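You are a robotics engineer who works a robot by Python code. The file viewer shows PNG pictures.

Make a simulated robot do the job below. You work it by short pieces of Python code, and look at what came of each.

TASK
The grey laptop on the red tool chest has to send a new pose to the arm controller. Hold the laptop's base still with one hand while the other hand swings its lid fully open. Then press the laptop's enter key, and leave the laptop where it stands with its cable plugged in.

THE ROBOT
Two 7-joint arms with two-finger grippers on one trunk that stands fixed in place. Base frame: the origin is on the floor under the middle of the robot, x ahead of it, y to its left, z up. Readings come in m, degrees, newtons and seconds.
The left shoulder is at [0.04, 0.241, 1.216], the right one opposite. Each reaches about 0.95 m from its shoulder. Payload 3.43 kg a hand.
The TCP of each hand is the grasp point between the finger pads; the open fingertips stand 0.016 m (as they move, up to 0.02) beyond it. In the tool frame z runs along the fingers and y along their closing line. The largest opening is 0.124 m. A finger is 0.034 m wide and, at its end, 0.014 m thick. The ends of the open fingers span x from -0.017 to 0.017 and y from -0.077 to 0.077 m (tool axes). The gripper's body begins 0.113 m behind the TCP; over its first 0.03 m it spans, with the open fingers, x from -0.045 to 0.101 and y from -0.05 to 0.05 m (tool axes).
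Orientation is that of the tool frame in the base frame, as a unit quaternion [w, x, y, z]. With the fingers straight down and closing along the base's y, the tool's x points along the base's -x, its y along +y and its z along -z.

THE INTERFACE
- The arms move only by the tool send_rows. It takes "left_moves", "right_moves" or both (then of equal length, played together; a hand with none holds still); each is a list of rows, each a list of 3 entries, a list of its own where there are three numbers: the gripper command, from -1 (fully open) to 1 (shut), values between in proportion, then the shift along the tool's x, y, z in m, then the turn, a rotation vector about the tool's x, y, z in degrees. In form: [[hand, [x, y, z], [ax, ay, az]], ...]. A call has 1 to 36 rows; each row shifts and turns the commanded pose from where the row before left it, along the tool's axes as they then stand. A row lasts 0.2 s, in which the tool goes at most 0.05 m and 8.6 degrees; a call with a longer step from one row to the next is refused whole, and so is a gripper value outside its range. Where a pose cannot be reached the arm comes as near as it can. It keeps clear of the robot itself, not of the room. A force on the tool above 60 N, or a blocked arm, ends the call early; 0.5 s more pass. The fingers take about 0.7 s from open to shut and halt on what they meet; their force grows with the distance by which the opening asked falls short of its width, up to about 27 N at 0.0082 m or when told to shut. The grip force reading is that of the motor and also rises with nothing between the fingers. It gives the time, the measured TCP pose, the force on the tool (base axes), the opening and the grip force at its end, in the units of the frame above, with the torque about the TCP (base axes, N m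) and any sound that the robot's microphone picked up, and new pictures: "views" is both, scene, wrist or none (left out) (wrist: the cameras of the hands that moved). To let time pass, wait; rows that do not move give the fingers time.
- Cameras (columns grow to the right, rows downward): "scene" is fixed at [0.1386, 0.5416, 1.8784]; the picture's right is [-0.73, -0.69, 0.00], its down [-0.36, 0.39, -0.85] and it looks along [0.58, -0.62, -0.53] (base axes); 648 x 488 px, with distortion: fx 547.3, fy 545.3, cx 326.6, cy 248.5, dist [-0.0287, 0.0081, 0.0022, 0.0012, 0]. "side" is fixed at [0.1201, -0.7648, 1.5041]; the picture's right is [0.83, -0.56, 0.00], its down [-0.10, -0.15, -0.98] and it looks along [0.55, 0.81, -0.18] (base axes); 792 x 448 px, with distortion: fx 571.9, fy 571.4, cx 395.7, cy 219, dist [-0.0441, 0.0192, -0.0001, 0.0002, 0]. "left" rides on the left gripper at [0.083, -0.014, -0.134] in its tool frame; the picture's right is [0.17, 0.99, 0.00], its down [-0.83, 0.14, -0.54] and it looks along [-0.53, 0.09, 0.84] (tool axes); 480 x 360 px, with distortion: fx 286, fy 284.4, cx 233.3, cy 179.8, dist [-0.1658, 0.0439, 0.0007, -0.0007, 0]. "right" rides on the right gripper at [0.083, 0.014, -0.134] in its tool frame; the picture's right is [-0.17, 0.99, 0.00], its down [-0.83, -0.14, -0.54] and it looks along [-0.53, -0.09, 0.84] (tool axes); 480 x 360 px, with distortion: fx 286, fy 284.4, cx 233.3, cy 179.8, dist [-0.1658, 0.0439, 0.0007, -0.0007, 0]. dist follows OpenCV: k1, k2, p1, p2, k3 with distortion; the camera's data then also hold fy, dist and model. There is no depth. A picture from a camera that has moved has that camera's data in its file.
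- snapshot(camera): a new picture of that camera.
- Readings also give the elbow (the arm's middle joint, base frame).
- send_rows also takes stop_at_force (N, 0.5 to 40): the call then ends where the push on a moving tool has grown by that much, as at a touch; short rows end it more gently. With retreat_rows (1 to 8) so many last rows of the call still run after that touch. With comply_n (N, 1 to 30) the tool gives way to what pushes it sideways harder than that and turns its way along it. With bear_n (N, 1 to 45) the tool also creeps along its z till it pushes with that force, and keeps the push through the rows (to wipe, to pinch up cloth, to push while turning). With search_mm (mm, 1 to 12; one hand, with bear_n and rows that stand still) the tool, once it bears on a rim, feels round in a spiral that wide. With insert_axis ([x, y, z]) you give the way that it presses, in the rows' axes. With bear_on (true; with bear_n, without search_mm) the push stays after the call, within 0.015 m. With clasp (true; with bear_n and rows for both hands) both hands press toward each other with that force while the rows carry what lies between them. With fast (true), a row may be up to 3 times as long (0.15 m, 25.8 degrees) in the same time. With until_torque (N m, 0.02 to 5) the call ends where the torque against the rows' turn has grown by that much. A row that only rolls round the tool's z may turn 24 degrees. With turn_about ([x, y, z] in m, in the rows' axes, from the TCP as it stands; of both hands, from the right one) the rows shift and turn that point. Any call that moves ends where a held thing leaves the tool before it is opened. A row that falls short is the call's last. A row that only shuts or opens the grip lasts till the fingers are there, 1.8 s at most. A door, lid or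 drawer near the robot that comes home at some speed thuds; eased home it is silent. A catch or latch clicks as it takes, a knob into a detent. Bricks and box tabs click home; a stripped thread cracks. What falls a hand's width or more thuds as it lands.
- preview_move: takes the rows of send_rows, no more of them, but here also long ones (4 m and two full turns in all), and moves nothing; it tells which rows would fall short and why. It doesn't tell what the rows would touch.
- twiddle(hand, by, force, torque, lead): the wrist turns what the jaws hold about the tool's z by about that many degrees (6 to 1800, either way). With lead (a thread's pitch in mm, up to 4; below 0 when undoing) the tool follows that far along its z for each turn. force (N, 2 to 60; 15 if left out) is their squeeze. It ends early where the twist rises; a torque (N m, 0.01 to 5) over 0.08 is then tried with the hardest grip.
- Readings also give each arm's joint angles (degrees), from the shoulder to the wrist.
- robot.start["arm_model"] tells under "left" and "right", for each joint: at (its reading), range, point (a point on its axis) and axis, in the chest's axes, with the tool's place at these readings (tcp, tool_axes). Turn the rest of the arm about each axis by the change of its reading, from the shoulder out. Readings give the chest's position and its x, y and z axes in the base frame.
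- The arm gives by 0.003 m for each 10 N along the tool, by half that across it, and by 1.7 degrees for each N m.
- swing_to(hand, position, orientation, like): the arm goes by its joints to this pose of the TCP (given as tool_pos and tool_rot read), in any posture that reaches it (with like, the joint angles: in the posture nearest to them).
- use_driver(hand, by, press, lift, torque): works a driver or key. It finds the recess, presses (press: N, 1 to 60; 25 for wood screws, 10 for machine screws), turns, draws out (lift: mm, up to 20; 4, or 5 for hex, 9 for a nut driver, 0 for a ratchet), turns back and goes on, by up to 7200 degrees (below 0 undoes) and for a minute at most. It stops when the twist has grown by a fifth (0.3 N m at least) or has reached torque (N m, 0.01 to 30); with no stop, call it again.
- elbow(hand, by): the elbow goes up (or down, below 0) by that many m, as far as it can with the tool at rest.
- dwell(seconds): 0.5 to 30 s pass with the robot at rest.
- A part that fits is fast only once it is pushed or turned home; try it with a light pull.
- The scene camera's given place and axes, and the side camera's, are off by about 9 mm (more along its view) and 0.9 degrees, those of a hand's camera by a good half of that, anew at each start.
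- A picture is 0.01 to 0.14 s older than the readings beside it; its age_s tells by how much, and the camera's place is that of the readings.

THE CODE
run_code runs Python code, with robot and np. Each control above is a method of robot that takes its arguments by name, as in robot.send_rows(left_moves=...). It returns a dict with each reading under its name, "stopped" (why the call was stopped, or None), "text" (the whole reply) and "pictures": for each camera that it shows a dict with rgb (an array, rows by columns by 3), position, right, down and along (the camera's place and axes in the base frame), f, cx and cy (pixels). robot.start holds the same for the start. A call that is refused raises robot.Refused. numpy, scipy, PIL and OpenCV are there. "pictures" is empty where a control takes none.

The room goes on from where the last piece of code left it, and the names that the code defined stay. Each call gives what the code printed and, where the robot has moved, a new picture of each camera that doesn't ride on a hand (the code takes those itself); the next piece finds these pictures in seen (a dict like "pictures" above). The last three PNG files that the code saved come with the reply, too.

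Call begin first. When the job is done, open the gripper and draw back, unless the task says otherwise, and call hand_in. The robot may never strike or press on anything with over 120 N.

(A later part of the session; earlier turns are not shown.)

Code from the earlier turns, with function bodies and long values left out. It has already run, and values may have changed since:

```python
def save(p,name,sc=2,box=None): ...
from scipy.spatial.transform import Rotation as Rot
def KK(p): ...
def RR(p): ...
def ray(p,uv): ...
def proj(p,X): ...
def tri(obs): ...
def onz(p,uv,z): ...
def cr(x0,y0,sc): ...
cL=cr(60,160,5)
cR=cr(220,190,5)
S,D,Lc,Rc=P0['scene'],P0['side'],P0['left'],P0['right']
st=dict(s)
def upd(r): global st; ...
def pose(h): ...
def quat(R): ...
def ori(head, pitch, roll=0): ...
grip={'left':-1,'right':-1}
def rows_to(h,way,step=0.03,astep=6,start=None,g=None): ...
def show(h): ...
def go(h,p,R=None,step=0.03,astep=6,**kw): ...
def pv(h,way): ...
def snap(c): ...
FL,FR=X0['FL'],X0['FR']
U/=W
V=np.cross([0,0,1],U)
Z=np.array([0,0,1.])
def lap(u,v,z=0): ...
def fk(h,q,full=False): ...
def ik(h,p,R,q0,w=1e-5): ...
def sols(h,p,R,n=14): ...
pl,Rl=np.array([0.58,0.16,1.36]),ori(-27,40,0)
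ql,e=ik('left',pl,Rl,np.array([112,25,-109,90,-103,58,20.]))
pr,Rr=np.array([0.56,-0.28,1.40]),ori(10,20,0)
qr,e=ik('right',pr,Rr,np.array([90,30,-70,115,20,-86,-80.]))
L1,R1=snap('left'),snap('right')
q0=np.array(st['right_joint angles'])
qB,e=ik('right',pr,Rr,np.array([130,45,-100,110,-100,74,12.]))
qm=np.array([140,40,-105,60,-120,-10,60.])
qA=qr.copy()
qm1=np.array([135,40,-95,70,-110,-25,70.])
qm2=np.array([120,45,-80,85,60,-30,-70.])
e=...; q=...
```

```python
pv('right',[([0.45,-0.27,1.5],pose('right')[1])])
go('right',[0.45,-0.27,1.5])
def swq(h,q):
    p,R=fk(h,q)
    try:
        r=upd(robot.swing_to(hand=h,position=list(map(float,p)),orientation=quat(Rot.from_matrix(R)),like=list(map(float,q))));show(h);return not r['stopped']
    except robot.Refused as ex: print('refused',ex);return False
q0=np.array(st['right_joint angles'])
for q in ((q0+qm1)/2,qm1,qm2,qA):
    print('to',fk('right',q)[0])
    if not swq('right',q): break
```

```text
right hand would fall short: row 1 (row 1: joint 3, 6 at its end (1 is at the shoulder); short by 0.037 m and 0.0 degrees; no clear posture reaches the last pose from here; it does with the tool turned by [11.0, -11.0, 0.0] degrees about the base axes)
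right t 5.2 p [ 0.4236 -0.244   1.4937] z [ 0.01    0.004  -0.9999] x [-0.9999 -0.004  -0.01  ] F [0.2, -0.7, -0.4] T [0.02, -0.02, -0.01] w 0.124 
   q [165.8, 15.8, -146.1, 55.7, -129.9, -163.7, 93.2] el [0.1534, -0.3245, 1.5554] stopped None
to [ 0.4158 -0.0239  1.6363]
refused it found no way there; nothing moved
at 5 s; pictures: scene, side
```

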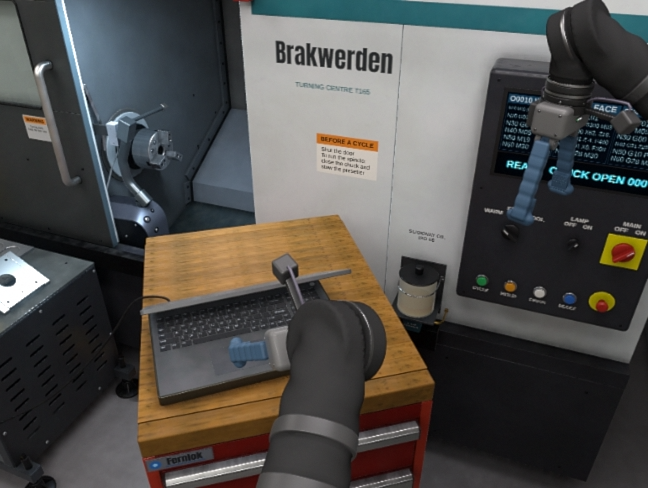

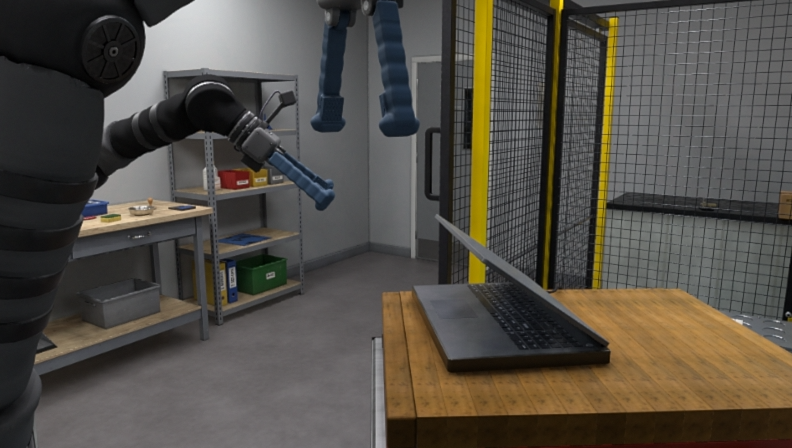

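```python
q0=np.array(st['right_joint angles'])
cands=[qm1,np.array([140,40,-110,60,-100,-100,60.]),np.array([135,40,-110,55,-90,-110,40.]),np.array([150,30,-125,55,-115,-130,70.]),np.array([150,30,-125,55,-130,-130,93.])]
for q in cands:
    print('cand',q)
    for t in (0.33,0.66,1):
        p,R,P=fk('right',q0+(q-q0)*t,1);print('  ',p.round(2),R[:,2].round(2),P[3].round(2),P[5].round(2))
for q in cands:
    if swq('right',q): break
```

```text
cand [ 135.   40.  -95.   70. -110.  -25.   70.]
   [ 0.41 -0.06  1.55] [-0.24  0.79 -0.56] [ 0.2  -0.37  1.52] [ 0.47 -0.25  1.69]
   [ 0.45 -0.04  1.72] [-0.16  0.95  0.28] [ 0.23 -0.41  1.48] [ 0.49 -0.27  1.65]
   [ 0.57 -0.16  1.79] [0.35 0.63 0.7 ] [ 0.25 -0.45  1.43] [ 0.49 -0.31  1.62]
cand [ 140.   40. -110.   60. -100. -100.   60.]
   [ 0.41 -0.14  1.51] [-0.22  0.58 -0.79] [ 0.19 -0.37  1.52] [ 0.46 -0.28  1.7 ]
   [ 0.4  -0.11  1.6 ] [-0.4   0.88 -0.25] [ 0.22 -0.41  1.49] [ 0.49 -0.33  1.66]
   [ 0.41 -0.18  1.71] [-0.4   0.83  0.39] [ 0.24 -0.45  1.44] [ 0.51 -0.38  1.62]
cand [ 135.   40. -110.   55.  -90. -110.   40.]
   [ 0.42 -0.14  1.5 ] [-0.24  0.58 -0.77] [ 0.2  -0.37  1.52] [ 0.48 -0.29  1.69]
   [ 0.41 -0.13  1.59] [-0.45  0.87 -0.2 ] [ 0.24 -0.41  1.47] [ 0.52 -0.34  1.64]
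   [ 0.44 -0.22  1.7 ] [-0.45  0.76  0.47] [ 0.26 -0.45  1.42] [ 0.55 -0.41  1.58]
cand [ 150.   30. -125.   55. -115. -130.   70.]
   [ 0.42 -0.18  1.49] [-0.1   0.34 -0.93] [ 0.18 -0.35  1.54] [ 0.45 -0.27  1.72]
   [ 0.42 -0.14  1.51] [-0.22  0.63 -0.74] [ 0.2  -0.38  1.52] [ 0.47 -0.3   1.7 ]
   [ 0.41 -0.13  1.56] [-0.32  0.84 -0.45] [ 0.22 -0.4   1.49] [ 0.49 -0.33  1.67]
cand [ 150.   30. -125.   55. -130. -130.   93.]
   [ 0.43 -0.2   1.48] [-0.06  0.28 -0.96] [ 0.18 -0.35  1.54] [ 0.45 -0.27  1.72]
   [ 0.44 -0.17  1.49] [-0.13  0.53 -0.84] [ 0.2  -0.38  1.52] [ 0.47 -0.3   1.7 ]
   [ 0.45 -0.15  1.52] [-0.17  0.75 -0.64] [ 0.22 -0.4   1.49] [ 0.49 -0.33  1.67]
refused it found no way there; nothing moved
refused it found no way there; nothing moved
refused it found no way there; nothing moved
refused it found no way there; nothing moved
right t 6.8 p [ 0.4505 -0.1461  1.5162] z [-0.1734  0.7472 -0.6415] x [-0.9682 -0.0102  0.2499] F [-0.5, 0.2, 0.5] T [0.04, 0.04, -0.02] w 0.124 
   q [149.7, 29.9, -124.3, 54.6, -130.1, -130.6, 93.5] el [0.2241, -0.3996, 1.4937] stopped None
at 7 s; pictures: scene, side
```

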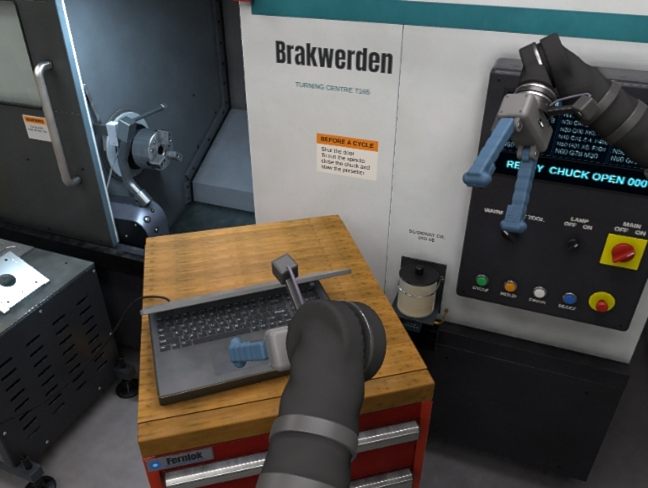

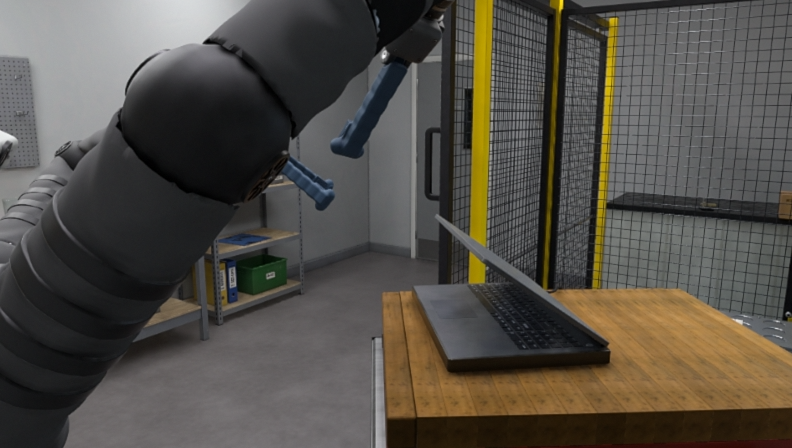

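```python
path=[np.array([140,38,-110,60,-135,-70,95.]),np.array([130,42,-95,70,-130,-20,95.]),np.array([125,44,-88,78,-35,-20,10.]),qm2,qA]
q0=np.array(st['right_joint angles'])
for q in path:
    print('to',[fk('right',q0+(q-q0)*t)[0].round(2) for t in (0.5,1)]);q0=q
    if not swq('right',q): break
```

```text
to [array([ 0.48, -0.11,  1.59]), array([ 0.54, -0.12,  1.67])]
right t 8.9 p [ 0.5383 -0.1237  1.6754] z [0.0928 0.9711 0.2198] x [-0.6764 -0.1005  0.7296] F [-0.3, 0.3, -0.8] T [0.02, 0.02, -0.03] w 0.124 
   q [140.0, 38.0, -110.0, 60.0, -135.0, -70.0, 95.0] el [0.2447, -0.4432, 1.4434] stopped None
to [array([ 0.58, -0.14,  1.72]), array([ 0.64, -0.18,  1.72])]
right t 10.8 p [ 0.6396 -0.1779  1.7218] z [0.4963 0.6414 0.585 ] x [-0.1825 -0.5817  0.7926] F [-0.2, -0.6, 0.9] T [-0.01, 0.0, 0.0] w 0.124 
   q [130.4, 42.1, -95.9, 70.2, -127.3, -20.3, 93.1] el [0.2684, -0.4644, 1.4029] stopped None
to [array([ 0.63, -0.2 ,  1.74]), array([ 0.66, -0.23,  1.73])]
right t 13.4 p [ 0.6585 -0.2304  1.7308] z [0.6224 0.3406 0.7047] x [-0.1563 -0.8281  0.5383] F [-0.3, 0.0, -0.7] T [-0.02, -0.02, 0.02] w 0.124 
   q [136.5, 43.0, -107.1, 78.0, -40.7, -27.3, 31.1] el [0.2466, -0.4687, 1.4163] stopped None
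to [array([ 0.69, -0.24,  1.69]), array([ 0.7 , -0.19,  1.62])]
right t 16.4 p [ 0.7005 -0.1922  1.6144] z [0.8686 0.4068 0.2828] x [ 0.1841 -0.7949  0.5781] F [-0.2, 0.8, 0.1] T [-0.02, -0.05, 0.04] w 0.124 
   q [119.9, 45.1, -79.9, 85.0, 60.1, -30.0, -70.2] el [0.2774, -0.4796, 1.3575] stopped None
to [array([ 0.65, -0.23,  1.5 ]), array([ 0.56, -0.28,  1.4 ])]
right t 18.7 p [ 0.559  -0.2796  1.4002] z [ 0.9258  0.1656 -0.3399] x [0.3347 0.0591 0.9405] F [-0.1, -0.8, 0.5] T [-0.02, -0.03, 0.01] w 0.124 
   q [98.9, 61.5, -49.1, 120.0, 96.8, -98.3, -105.1] el [0.2306, -0.5522, 1.2674] stopped None
at 19 s; pictures: scene, side
```

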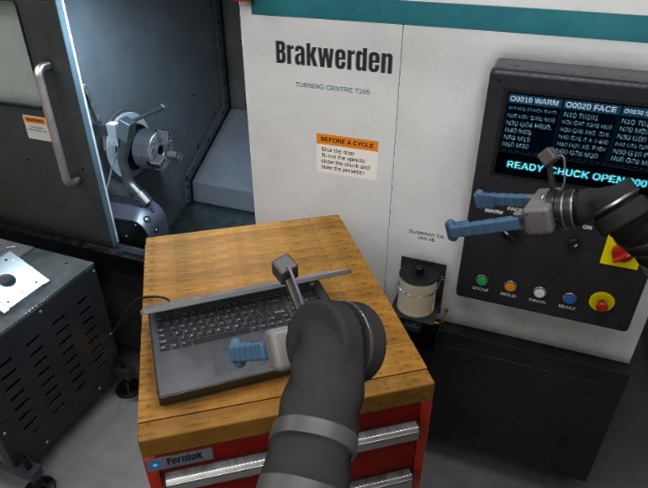

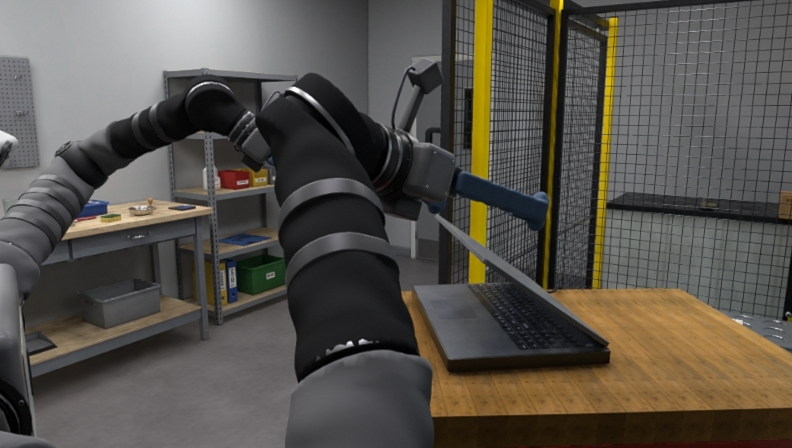

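```python
R2=snap('right')
pv('right',[([0.62,-0.2,1.30],ori(10,0))]); pv('left',[(lap(0.2,-0.06,0.10),ori(-27,25))])
go('right',[0.62,-0.2,1.30],ori(10,0))
go('left',lap(0.2,-0.06,0.10),ori(-27,25))
L3,R3=snap('left'),snap('right');save(L3,'l.png',3);save(R3,'r.png',3);save(R2,'r2.png',3)
```

```text
every row is in reach
every row is in reach
right t 20.3 p [ 0.6203 -0.2009  1.3002] z [ 0.9846  0.1747 -0.0014] x [0.0014 0.0001 1.    ] F [0.0, 0.1, 0.6] T [-0.05, 0.0, 0.01] w 0.124 
   q [72.9, 54.9, -53.5, 130.7, 40.5, -78.5, -93.4] el [0.2642, -0.5281, 1.1647] stopped None
left t 22.3 p [0.7043 0.0917 1.2194] z [ 0.8081 -0.4116 -0.4213] x [ 0.3762 -0.1896  0.9069] F [1.0, -0.3, 0.1] T [0.04, 0.0, -0.03] w 0.1241 
   q [111.3, 42.3, -101.2, 103.9, -136.2, 46.7, 45.5] el [0.3144, 0.4633, 1.3154] stopped None
at 22 s; pictures: scene, side, l.png, r.png, r2.png
```

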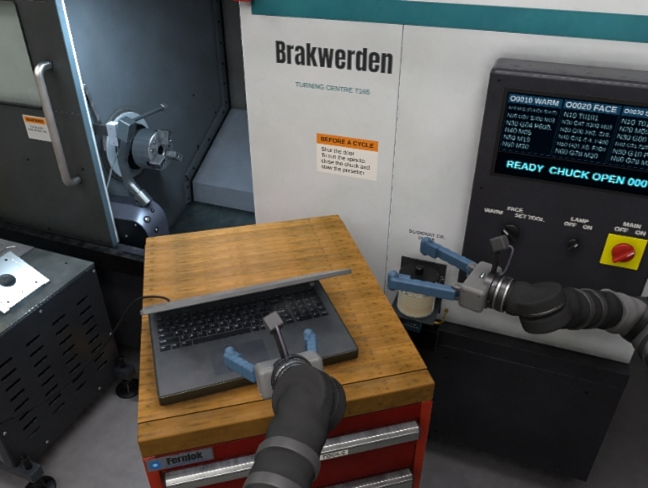

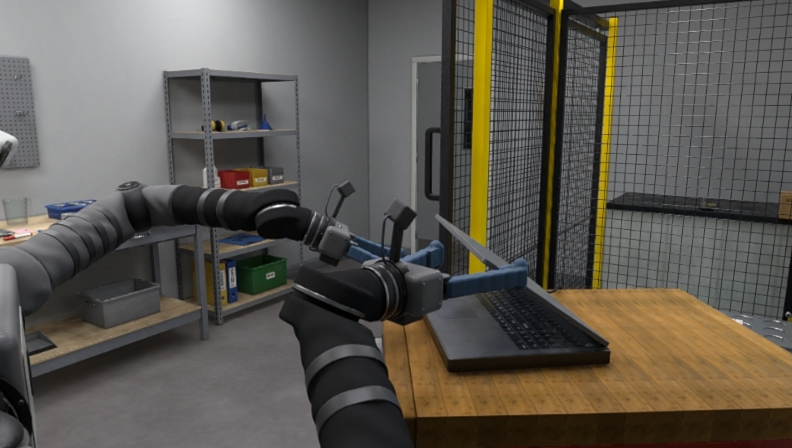

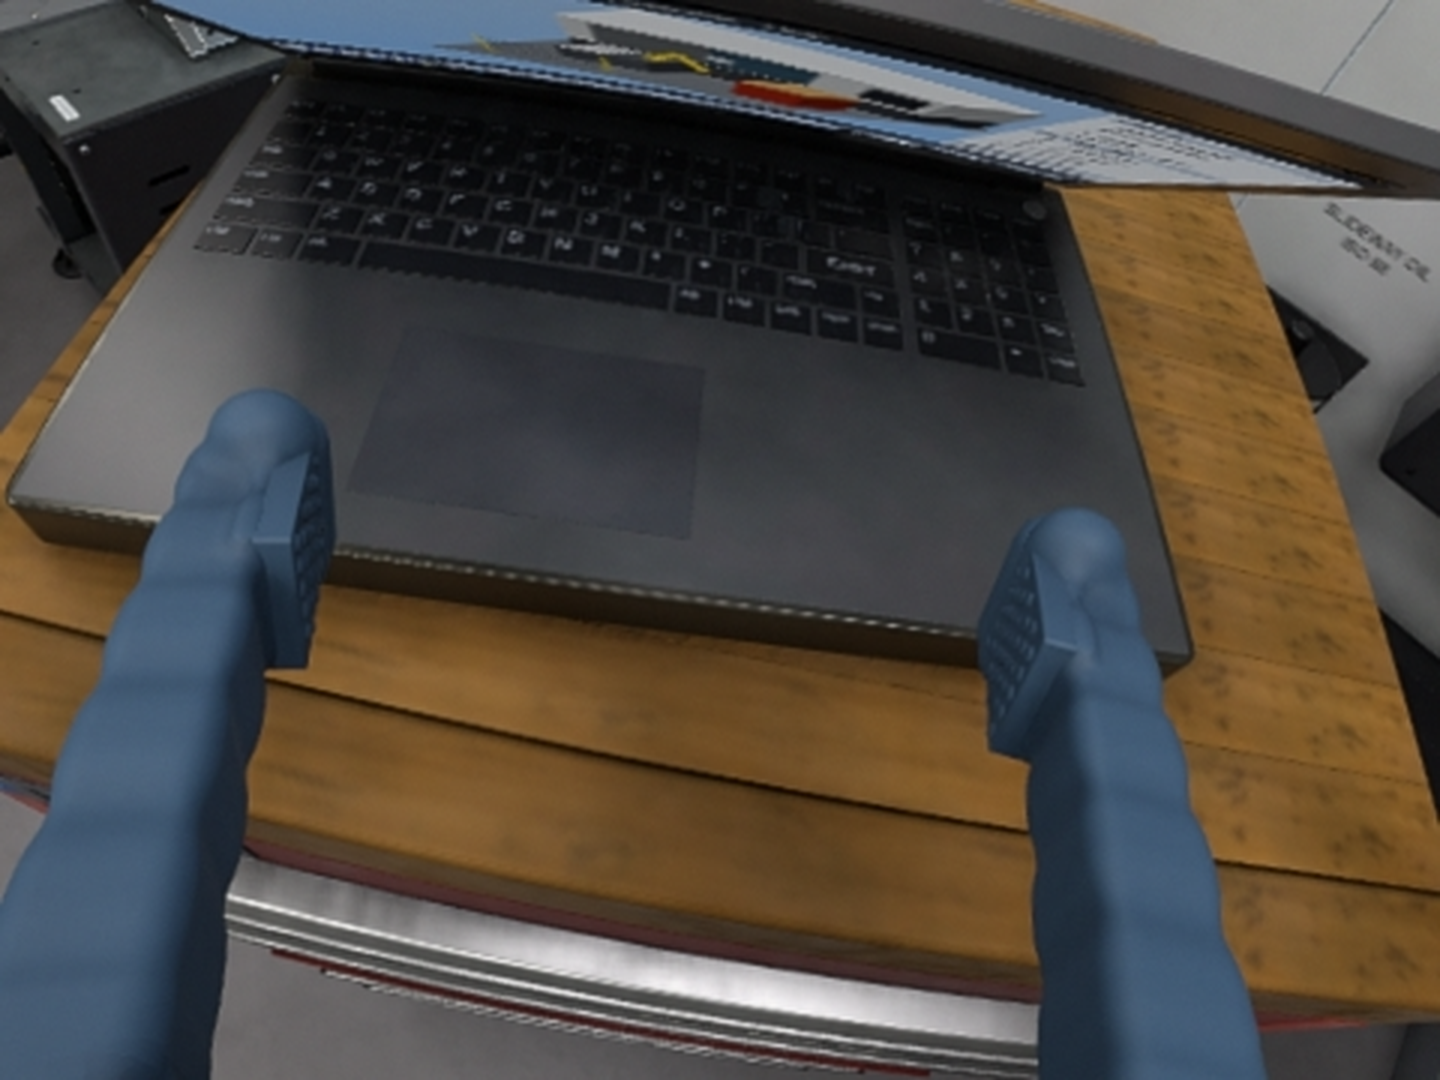

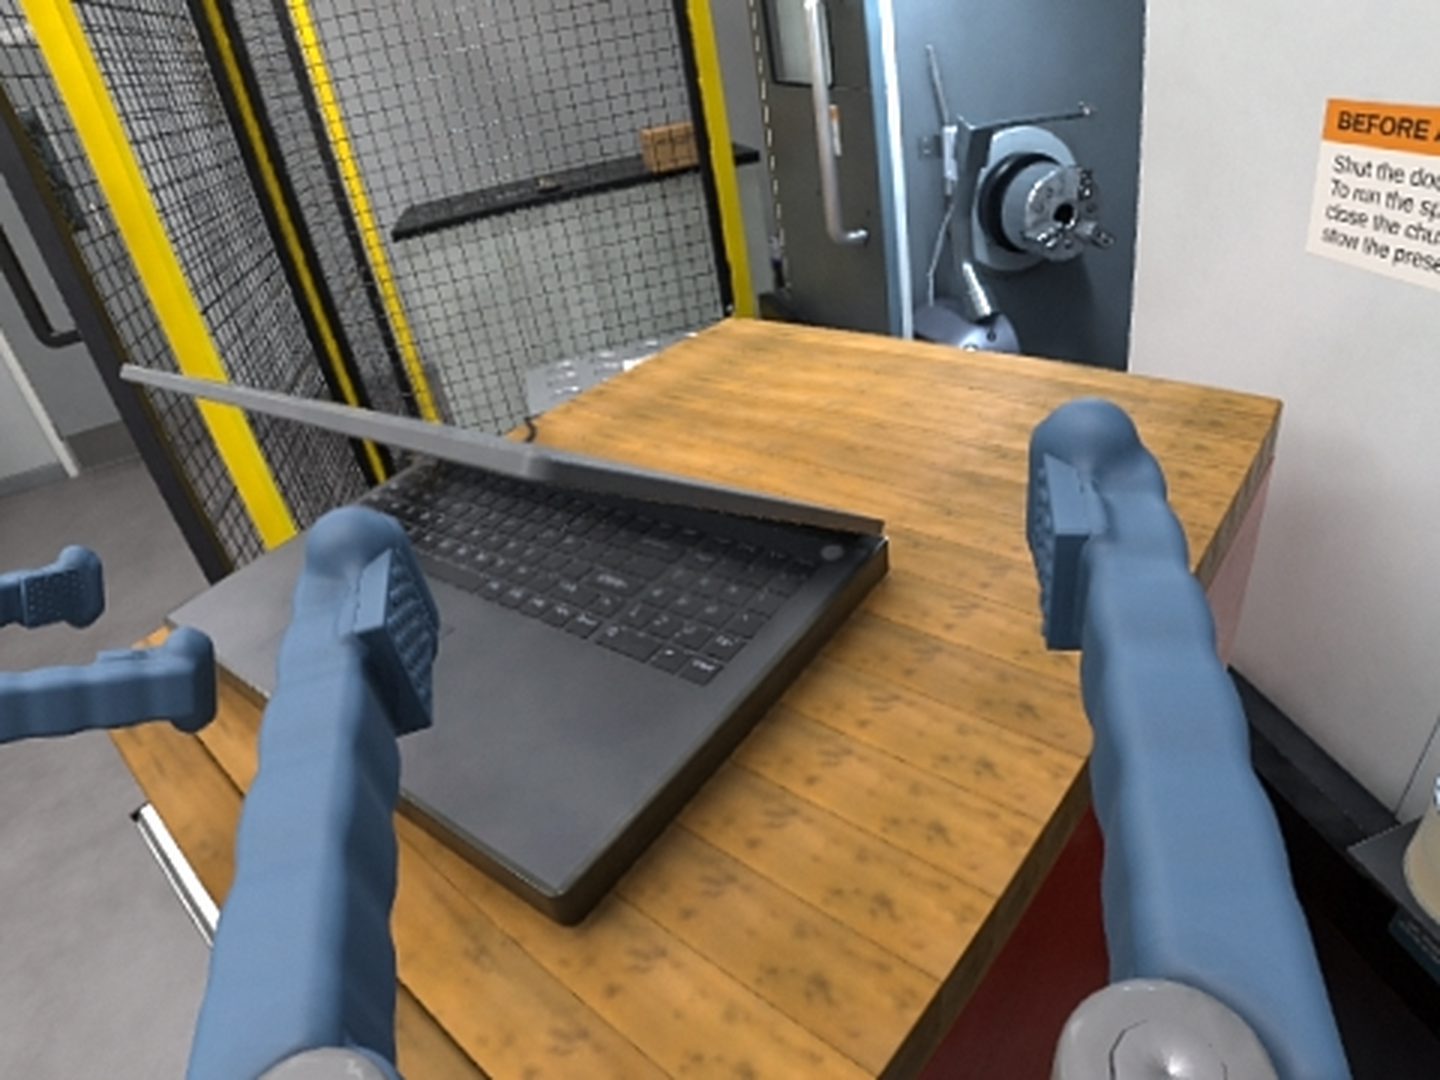

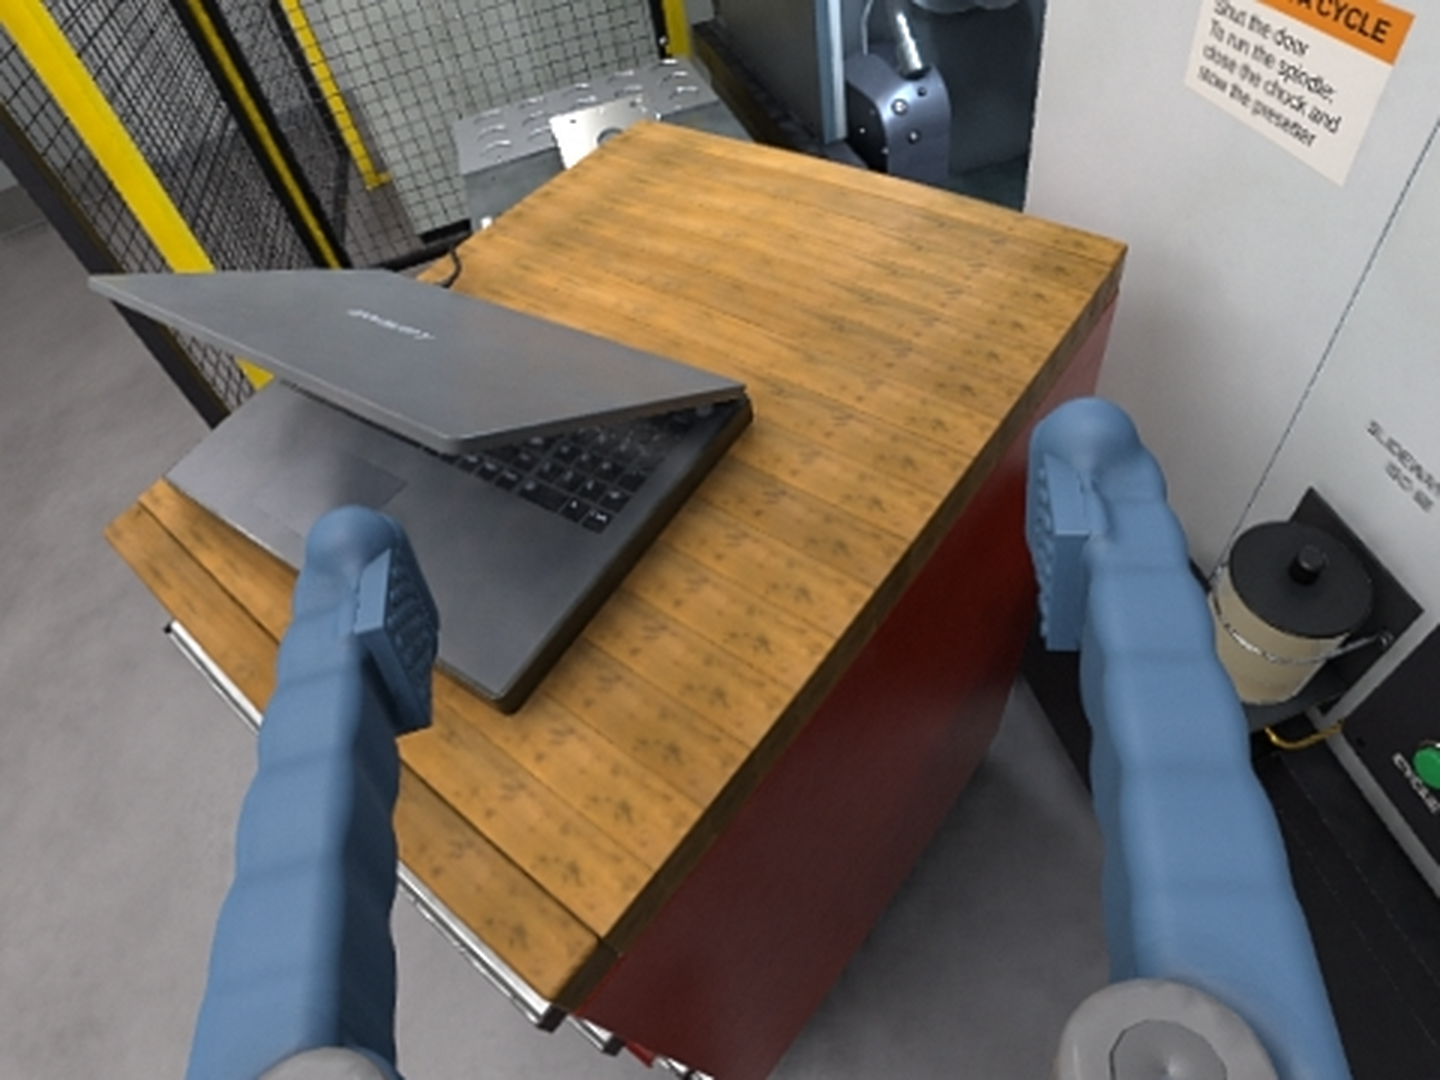

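```python
c3=cr(0,0,3);c2=cr(0,0,2)
pts2={
'FL':[(L3,c3(5,500)),(R3,c3(165,620)),(R2,c3(163,478)),(L1,c2(192,186)),(Lc,cL(946,490))],
'FR':[(L3,c3(1193,655)),(R3,c3(558,897)),(R2,c3(500,702)),(L1,c2(682,261)),(Rc,cR(275,160))],
'BR':[(R3,c3(888,540)),(R2,c3(751,398)),(Rc,cR(92,495))],
'TR':[(R3,c3(535,462)),(R2,c3(447,447)),(L1,c2(795,72)),(Rc,cR(270,517))],
'TL':[(R3,c3(122,371)),(R2,c3(90,283)),(Lc,cL(890,835))],
'pw':[(L3,c3(1035,209)),(R3,c3(831,552)),(Rc,cR(140,484))],
'enter':[(L3,c3(851,267)),(R3,c3(611,580)),(L1,c2(553,77))],
'kbFR':[(L3,c3(1083,386)),(R3,c3(708,686)),(R2,c3(598,533)),(L1,c2(656,138))],
}
X1={}
for k,o in pts2.items():
    X1[k],e=tri(o);d=X1[k]-FL;print(k,X1[k],e,np.array([d@U,d@V,d[2]]))
for uv in [(706,369),(691,539),(350,490),(408,326),(191,248)]:
    d=onz(L3,c3(*uv),1.118)-FL;print(uv,d@U,d@V)
```

```text
FL [0.8513 0.2576 1.1062] [0.0113, 0.0035, 0.0075, 0.0055, 0.017] [-0.016  -0.0049 -0.0137]
FR [ 0.6639 -0.1042  1.1114] [0.0032, 0.0021, 0.0056, 0.0031, 0.0107] [ 0.3914 -0.0049 -0.0085]
BR [ 0.905  -0.2288  1.111 ] [0.0026, 0.0056, 0.0081] [ 0.3911  0.2666 -0.0088]
TR [ 0.7107 -0.1281  1.2751] [0.002, 0.006, 0.0014, 0.0063] [0.3911 0.0476 0.1552]
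TL [0.8913 0.2211 1.2754] [0.0046, 0.0086, 0.0132] [-0.002   0.0474  0.1555]
pw [ 0.8969 -0.1976  1.1139] [0.0014, 0.0054, 0.0068] [ 0.3672  0.245  -0.006 ]
enter [ 0.8741 -0.0722  1.1103] [0.0006, 0.0008, 0.0008] [ 0.2663  0.1671 -0.0095]
kbFR [ 0.7843 -0.143   1.1085] [0.0011, 0.0016, 0.003, 0.0018] [ 0.3705  0.1199 -0.0114]
(706, 369) 0.20488850105234596 0.08123023202905895
(691, 539) 0.20575904806266798 0.004955889517230225
(350, 490) 0.09496394205495189 0.004388533673696395
(408, 326) 0.09306672579351746 0.08003836519617412
(191, 248) -0.004690785257473562 0.10729260852465645
at 22 s; pictures: none, as the robot has not moved
```

```python
grip['left']=1;grip['right']=1
r=upd(robot.send_rows(left_moves=[[1,[0,0,0],[0,0,0]]],right_moves=[[1,[0,0,0],[0,0,0]]]))
FL=np.array([0.8445,0.2425,1.112])
print(lap(0.39,0),lap(0.39,0.267))
pv('left',[(lap(0.28,0.03,0.06),ori(-32,32)),(lap(0.28,0.03,0.015),ori(-32,32))])
go('left',lap(0.28,0.03,0.06),ori(-32,32))
L4,R4=snap('left'),snap('right');save(L4,'l.png',2);save(R4,'r.png',2)
```

```text
[ 0.6651 -0.1038  1.112 ] [ 0.9022 -0.2266  1.112 ]
every row is in reach
left t 25.3 p [ 0.7413 -0.0191  1.1715] z [ 0.7157 -0.4474 -0.5363] x [ 0.4531 -0.287   0.844 ] F [-0.8, -0.3, -1.0] T [0.02, 0.0, 0.0] w 0.0003 
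   q [107.2, 24.0, -101.7, 85.8, -124.4, 45.5, 35.5] el [0.3727, 0.3617, 1.3112] stopped None
at 25 s; pictures: scene, side, l.png, r.png
```

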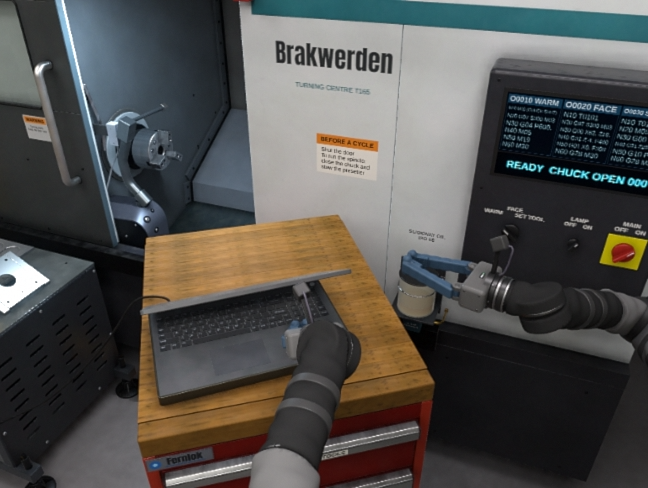

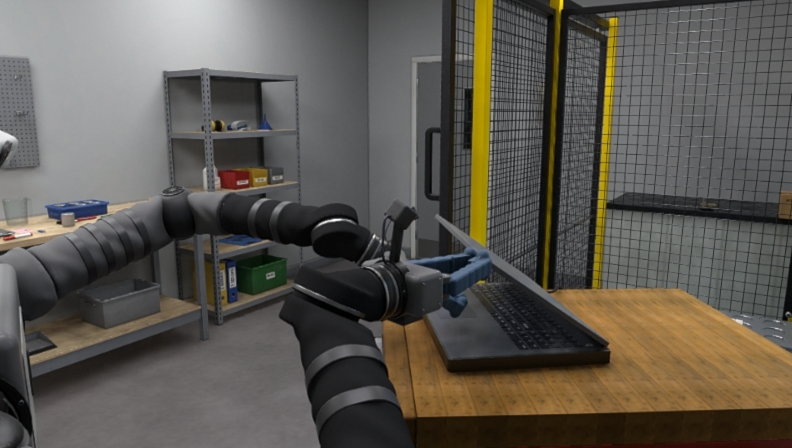

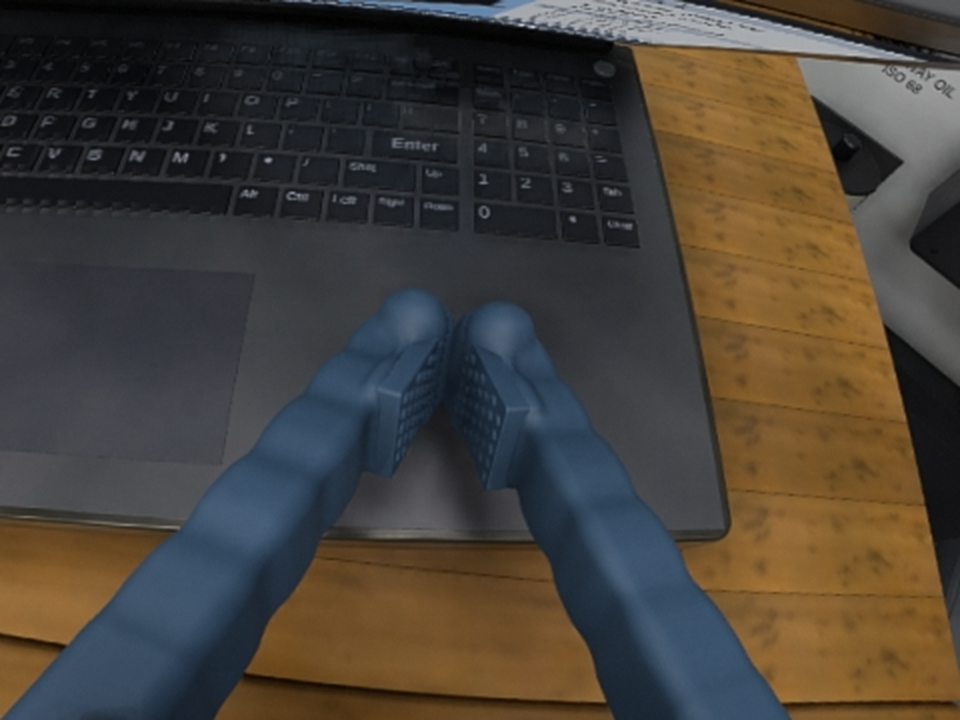

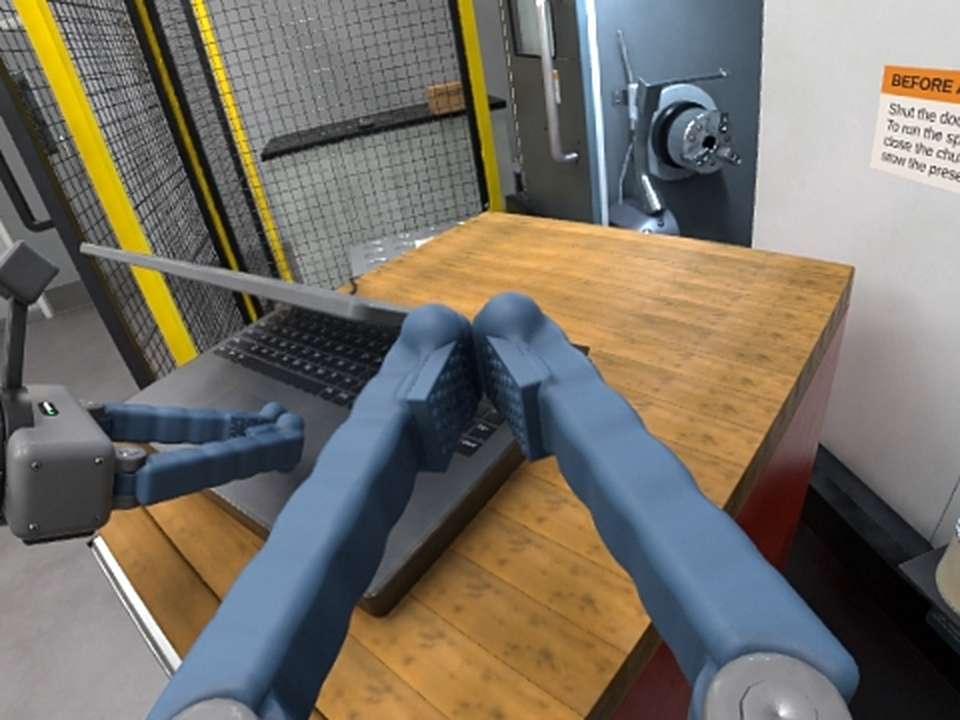

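```python
r=go('left',lap(0.28,0.032,0.005),ori(-32,32),step=0.004,stop_at_force=4)
print(r['text'])
```

```text
left t 28.1 p [ 0.7431 -0.0207  1.1371] z [ 0.7189 -0.4489 -0.5306] x [ 0.4489 -0.2829  0.8476] F [0.0, -0.6, 0.9] T [0.0, 0.02, 0.0] w 0.0003 
   q [104.2, 24.2, -102.7, 86.9, -129.9, 43.4, 40.4] el [0.377, 0.3648, 1.2928] stopped stopped in row 11 (left hand): the force on the tool changed by as much as was asked; the commanded pose now lies on the row's line, as far along as the tool got
time: 28.1
left_tool_pos: [0.7431, -0.0207, 1.1371]
left_tool_rot: [0.133, 0.841, -0.242, 0.466]
left_ft_force: [0.0, -0.6, 0.9]
left_torque: [0.0, 0.02, 0.0]
left_width: 0.0003
left_gripper_force: 21.6
left_joint angles: [104.2, 24.2, -102.7, 86.9, -129.9, 43.4, 40.4]
left_elbow: [0.377, 0.3648, 1.2928]
right_tool_pos: [0.6203, -0.2013, 1.3004]
right_tool_rot: [-0.06, 0.706, 0.061, 0.703]
right_ft_force: [-0.5, -0.2, 0.1]
right_torque: [0.0, -0.01, 0.03]
right_width: 0.0
right_gripper_force: 24.7
right_joint angles: [72.9, 55.0, -53.5, 130.7, 40.5, -78.5, -93.4]
right_elbow: [0.2636, -0.5264, 1.1664]
left joints allow a turn about the tool's z of: [280.0, -170.0]
chest position: [-0.0003, -0.0004, 1.2157]
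chest axes: [[1.0, 0.0, 0.0], [0.0, 1.0, 0.0], [0.0, 0.0, 1.0]]
stopped in row 11 (left hand): the force on the tool changed by as much as was asked; the commanded pose now lies on the row's line, as far along as the tool got
at 28 s; pictures: scene, side
```

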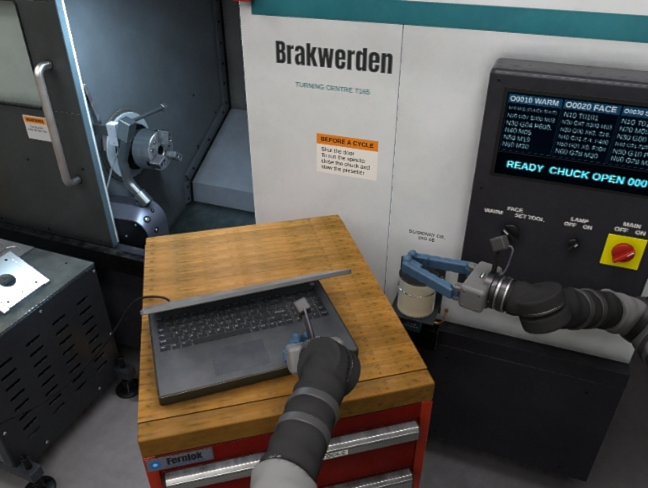

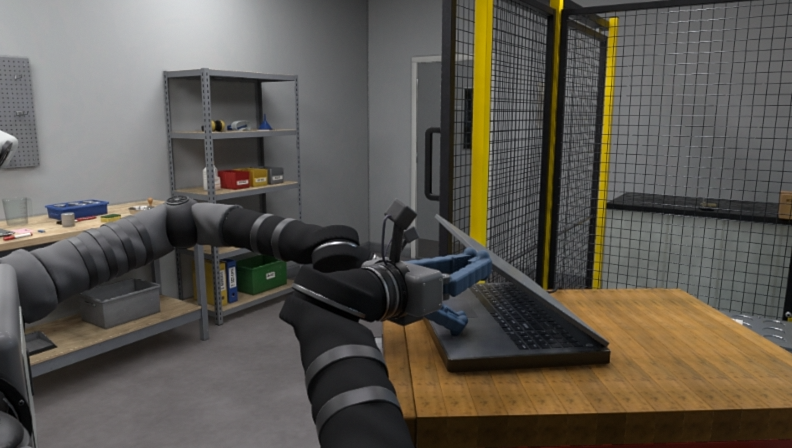

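```python
def nudge(h,d,n=1,rest=3,**kw):
    R=pose(h)[1];v=[float(a) for a in R.inv().apply(np.array(d,float)/n)]
    rows=[[grip[h],v,[0,0,0]]]*n+[[grip[h],[0,0,0],[0,0,0]]]*rest
    r=upd(robot.send_rows(**{h+'_moves':rows},**kw));print(h,st[h+'_tool_pos'],st[h+'_ft_force'],st[h+'_torque'],r['stopped']);return r
for i in range(6):
    r=nudge('left',[0,0,-0.001])
    if st['left_ft_force'][2]>16 or r['stopped']: break
L5=snap('left');save(L5,'l.png',2)
```

```text
left [0.7431, -0.0206, 1.1371] [0.4, 0.6, 3.3] [-0.01, -0.02, 0.02] None
left [0.7431, -0.0206, 1.137] [0.7, -0.2, 4.7] [-0.01, -0.03, -0.01] None
left [0.7431, -0.0206, 1.137] [-0.2, 1.0, 6.2] [-0.02, -0.04, 0.05] None
left [0.743, -0.0206, 1.137] [1.4, 1.1, 7.4] [-0.02, 0.01, 0.04] None
left [0.743, -0.0206, 1.137] [0.7, 0.3, 8.7] [0.04, -0.02, 0.01] None
left [0.743, -0.0206, 1.1369] [1.1, 0.9, 9.8] [-0.02, -0.03, 0.03] None
at 33 s; pictures: scene, side, l.png
```

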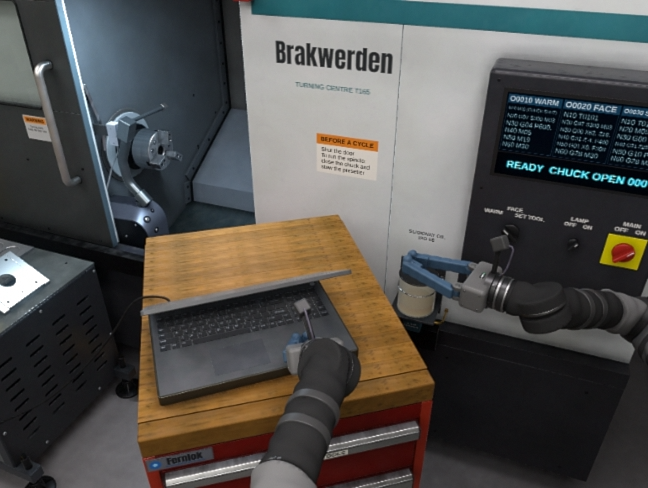

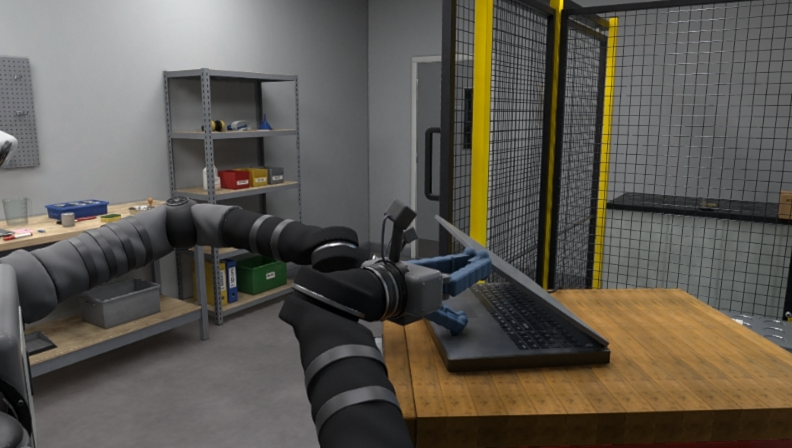

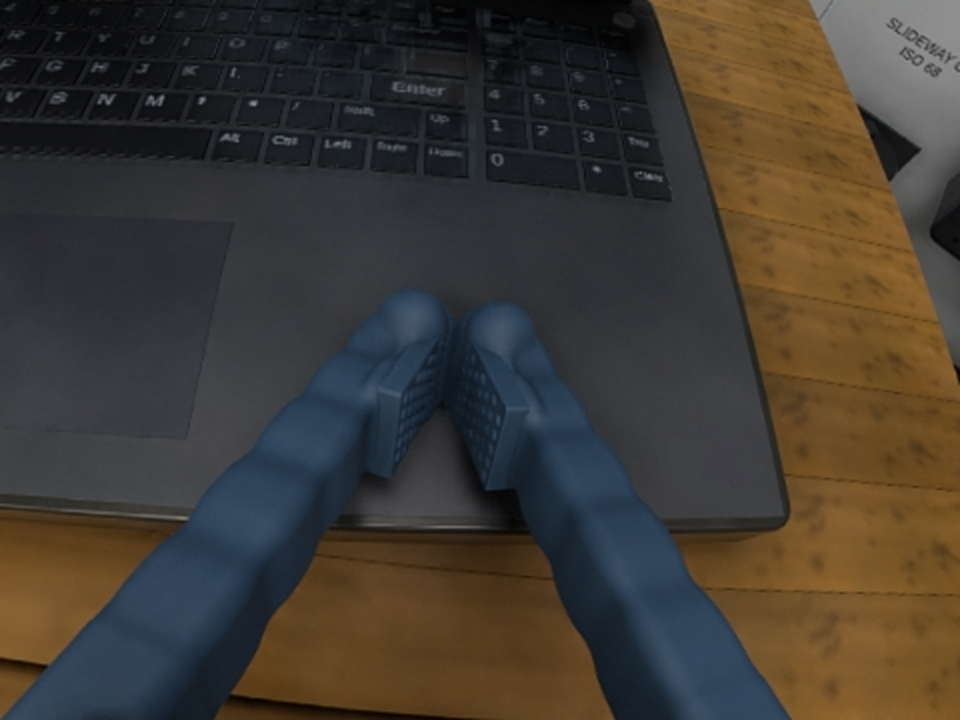

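```python
r=nudge('left',[0,0,-0.007],n=4)
FL=np.array([0.8445,0.2425,1.115])
Hv,Hz=0.267,0.003
def lidpt(u,r,th,off=0):
    t=np.radians(th);n=-(np.sin(t)*V+np.cos(t)*Z)
    return lap(u,Hv,Hz)+r*(-np.cos(t)*V+np.sin(t)*Z)+n*(0.004+off),n
def tcp_for(u,r,th,R,gap=0):
    p,n=lidpt(u,r,th,0.008+gap)
    # support point of the fingertip toward the lid
    a=R.as_matrix()[:,0]@(-n); sx=0.009*np.clip(a/0.1,-1,1)
    return p-R.apply([sx,0.008,0.011])
Ra=ori(3,0)
p1=tcp_for(0.377,0.25,36,Ra,0.015);print(p1)
p0=p1-Ra.apply([0,0,0.08])
pv('right',[(p0,Ra),(p1,Ra)]+[(tcp_for(0.377,0.25,t,Ra),Ra) for t in (50,70,90,100)])
go('right',p0,Ra)
R5=snap('right');save(R5,'r0.png',2)
go('right',p1,Ra,step=0.01,stop_at_force=4)
R6=snap('right');save(R6,'r.png',2)
show('left')
```

```text
left [0.7428, -0.0205, 1.1368] [0.6, 0.8, 21.5] [-0.03, -0.06, 0.06] None
[ 0.7031 -0.1073  1.2341]
every row is in reach
right t 36.9 p [ 0.6257 -0.1119  1.2339] z [ 0.9984  0.0565 -0.0001] x [-0.0001  0.0028  1.    ] F [0.0, -0.7, -0.9] T [0.0, 0.0, 0.0] w 0.0 
   q [67.0, 35.4, -61.0, 128.6, 28.2, -101.9, -81.7] el [0.3362, -0.43, 1.1086] stopped None
right t 40.5 p [ 0.7046 -0.1054  1.2329] z [ 0.9986  0.0523 -0.    ] x [-0.      0.0014  1.    ] F [0.0, -0.5, 0.9] T [-0.02, 0.01, 0.01] w 0.0 
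   q [70.9, 32.9, -63.9, 113.4, 22.7, -87.1, -85.9] el [0.3491, -0.4155, 1.1228] stopped None
left t 40.5 p [ 0.7428 -0.0205  1.1368] z [ 0.7276 -0.4534 -0.5148] x [ 0.4336 -0.2776  0.8573] F [1.7, 1.4, 20.2] T [-0.03, -0.1, 0.02] w 0.0003 
   q [103.5, 24.5, -102.3, 87.4, -132.1, 43.0, 41.7] el [0.3795, 0.3652, 1.2888] stopped None
at 40 s; pictures: scene, side, r0.png, r.png
```

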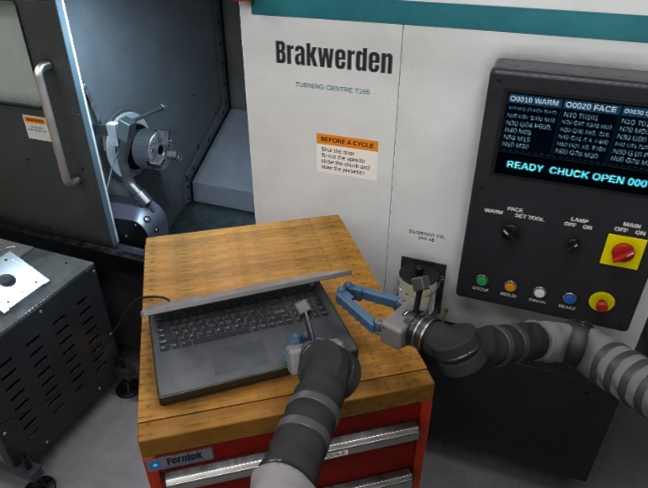

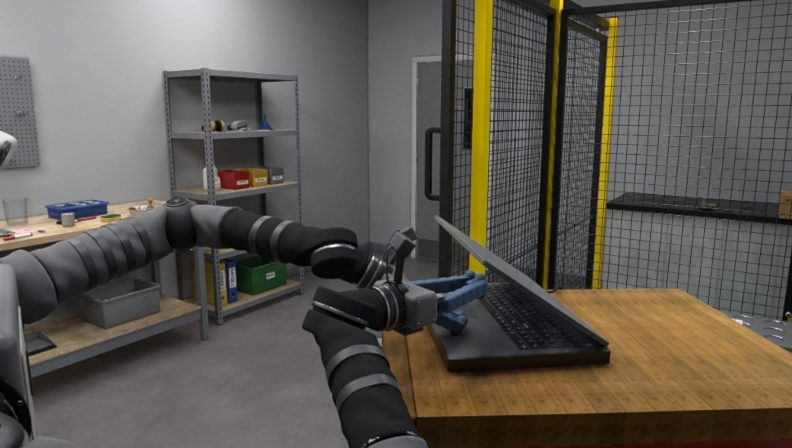

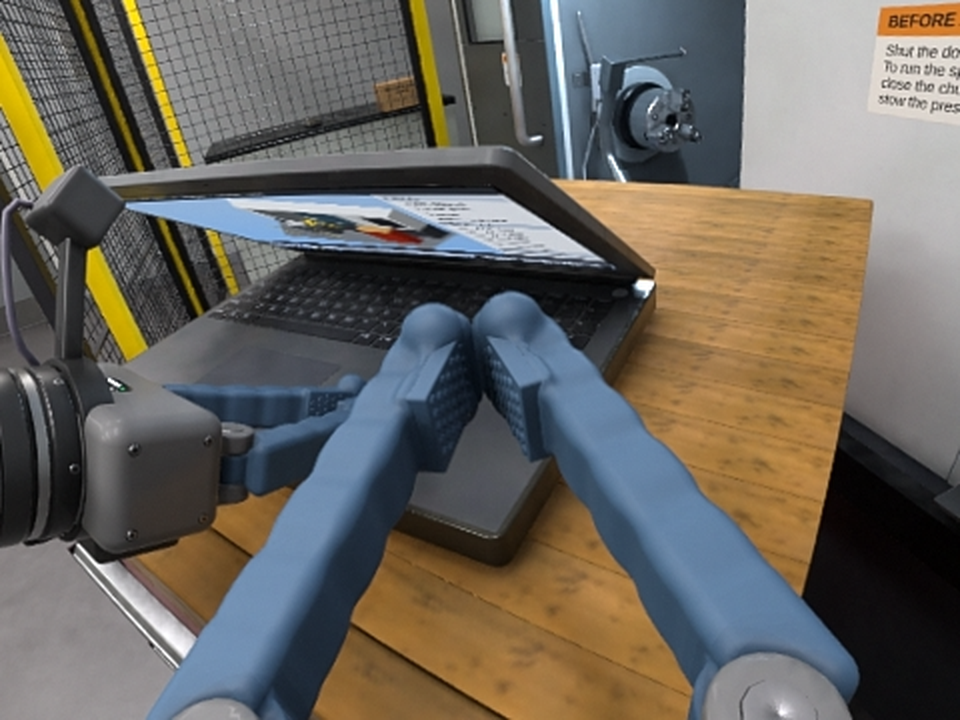

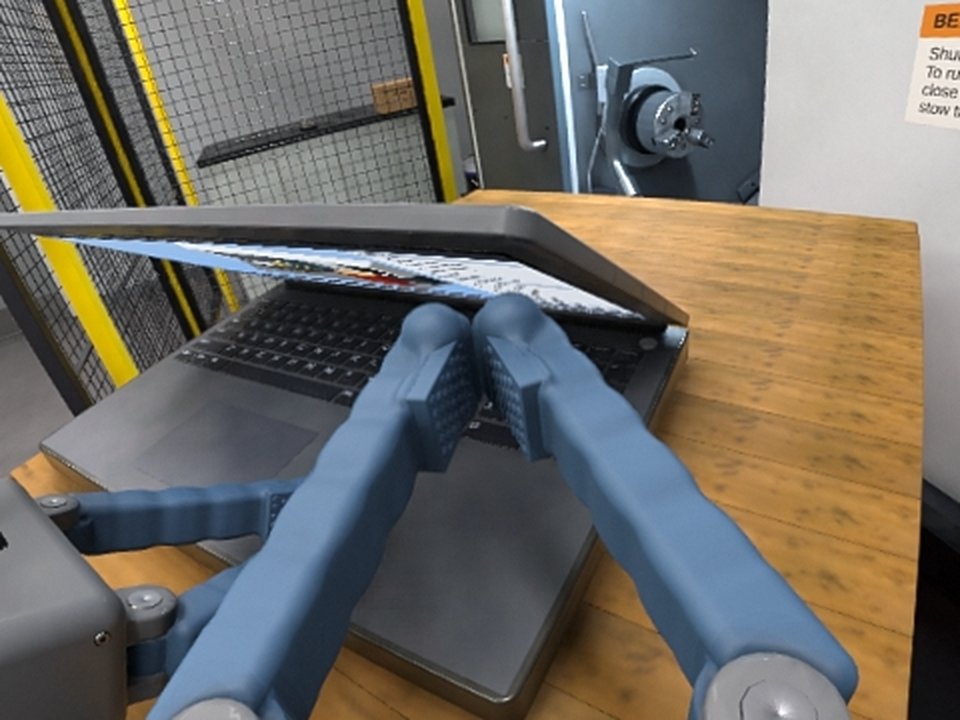

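```python
def uvz(p): d=np.array(p)-FL;return np.array([d@U,d@V,d[2]])
x,e=tri([(R5,c2(500,156)),(R6,c2(520,218)),(R3,c3(535,462)),(R2,c3(447,447))]);print(uvz(x),e)
x,e=tri([(R5,c2(492,186)),(R6,c2(515,260))]);print('screen corner',uvz(x),e)
print(proj(R6,[pose('right')[0]+pose('right')[1].apply([0.009,y,0.011]) for y in(-0.008,0.008)])*2)
r=upd(robot.elbow(hand='right',by=0.08));show('right')
r=go('right',tcp_for(0.377,0.252,39,Ra,0),Ra,step=0.004,stop_at_force=2.5)
print(uvz(pose('right')[0]), uvz(tcp_for(0.377,0.252,36,Ra,0)))
R7=snap('right');save(R7,'r.png',2)
```

```text
[0.3912 0.0502 0.1548] [0.0011, 0.0017, 0.0038, 0.0015]
screen corner [0.3927 0.0403 0.1456] [0.0012, 0.0012]
[[421.0935 310.1846]
 [475.4524 302.2457]]
right t 41.6 p [ 0.7043 -0.1053  1.2327] z [0.9986 0.0523 0.    ] x [ 0.     -0.0014  1.    ] F [-0.2, 0.4, -0.4] T [0.02, -0.03, 0.01] w 0.0 
   q [87.3, 36.8, -83.9, 113.5, 26.9, -87.4, -69.5] el [0.3543, -0.4381, 1.2025] stopped None
right t 43.4 p [ 0.7102 -0.1125  1.2459] z [ 0.9983  0.058  -0.0014] x [ 0.0015 -0.0014  1.    ] F [0.4, -0.9, -0.4] T [-0.02, 0.04, -0.02] w 0.0 
   q [88.7, 37.2, -83.2, 112.3, 28.3, -85.7, -71.2] el [0.3497, -0.4391, 1.214] stopped stopped in row 6 (right hand): the force on the tool changed by as much as was asked; the commanded pose now lies on the row's line, as far along as the tool got
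[0.377  0.044  0.1309] [0.3757 0.0425 0.1324]
at 43 s; pictures: scene, side, r.png
```

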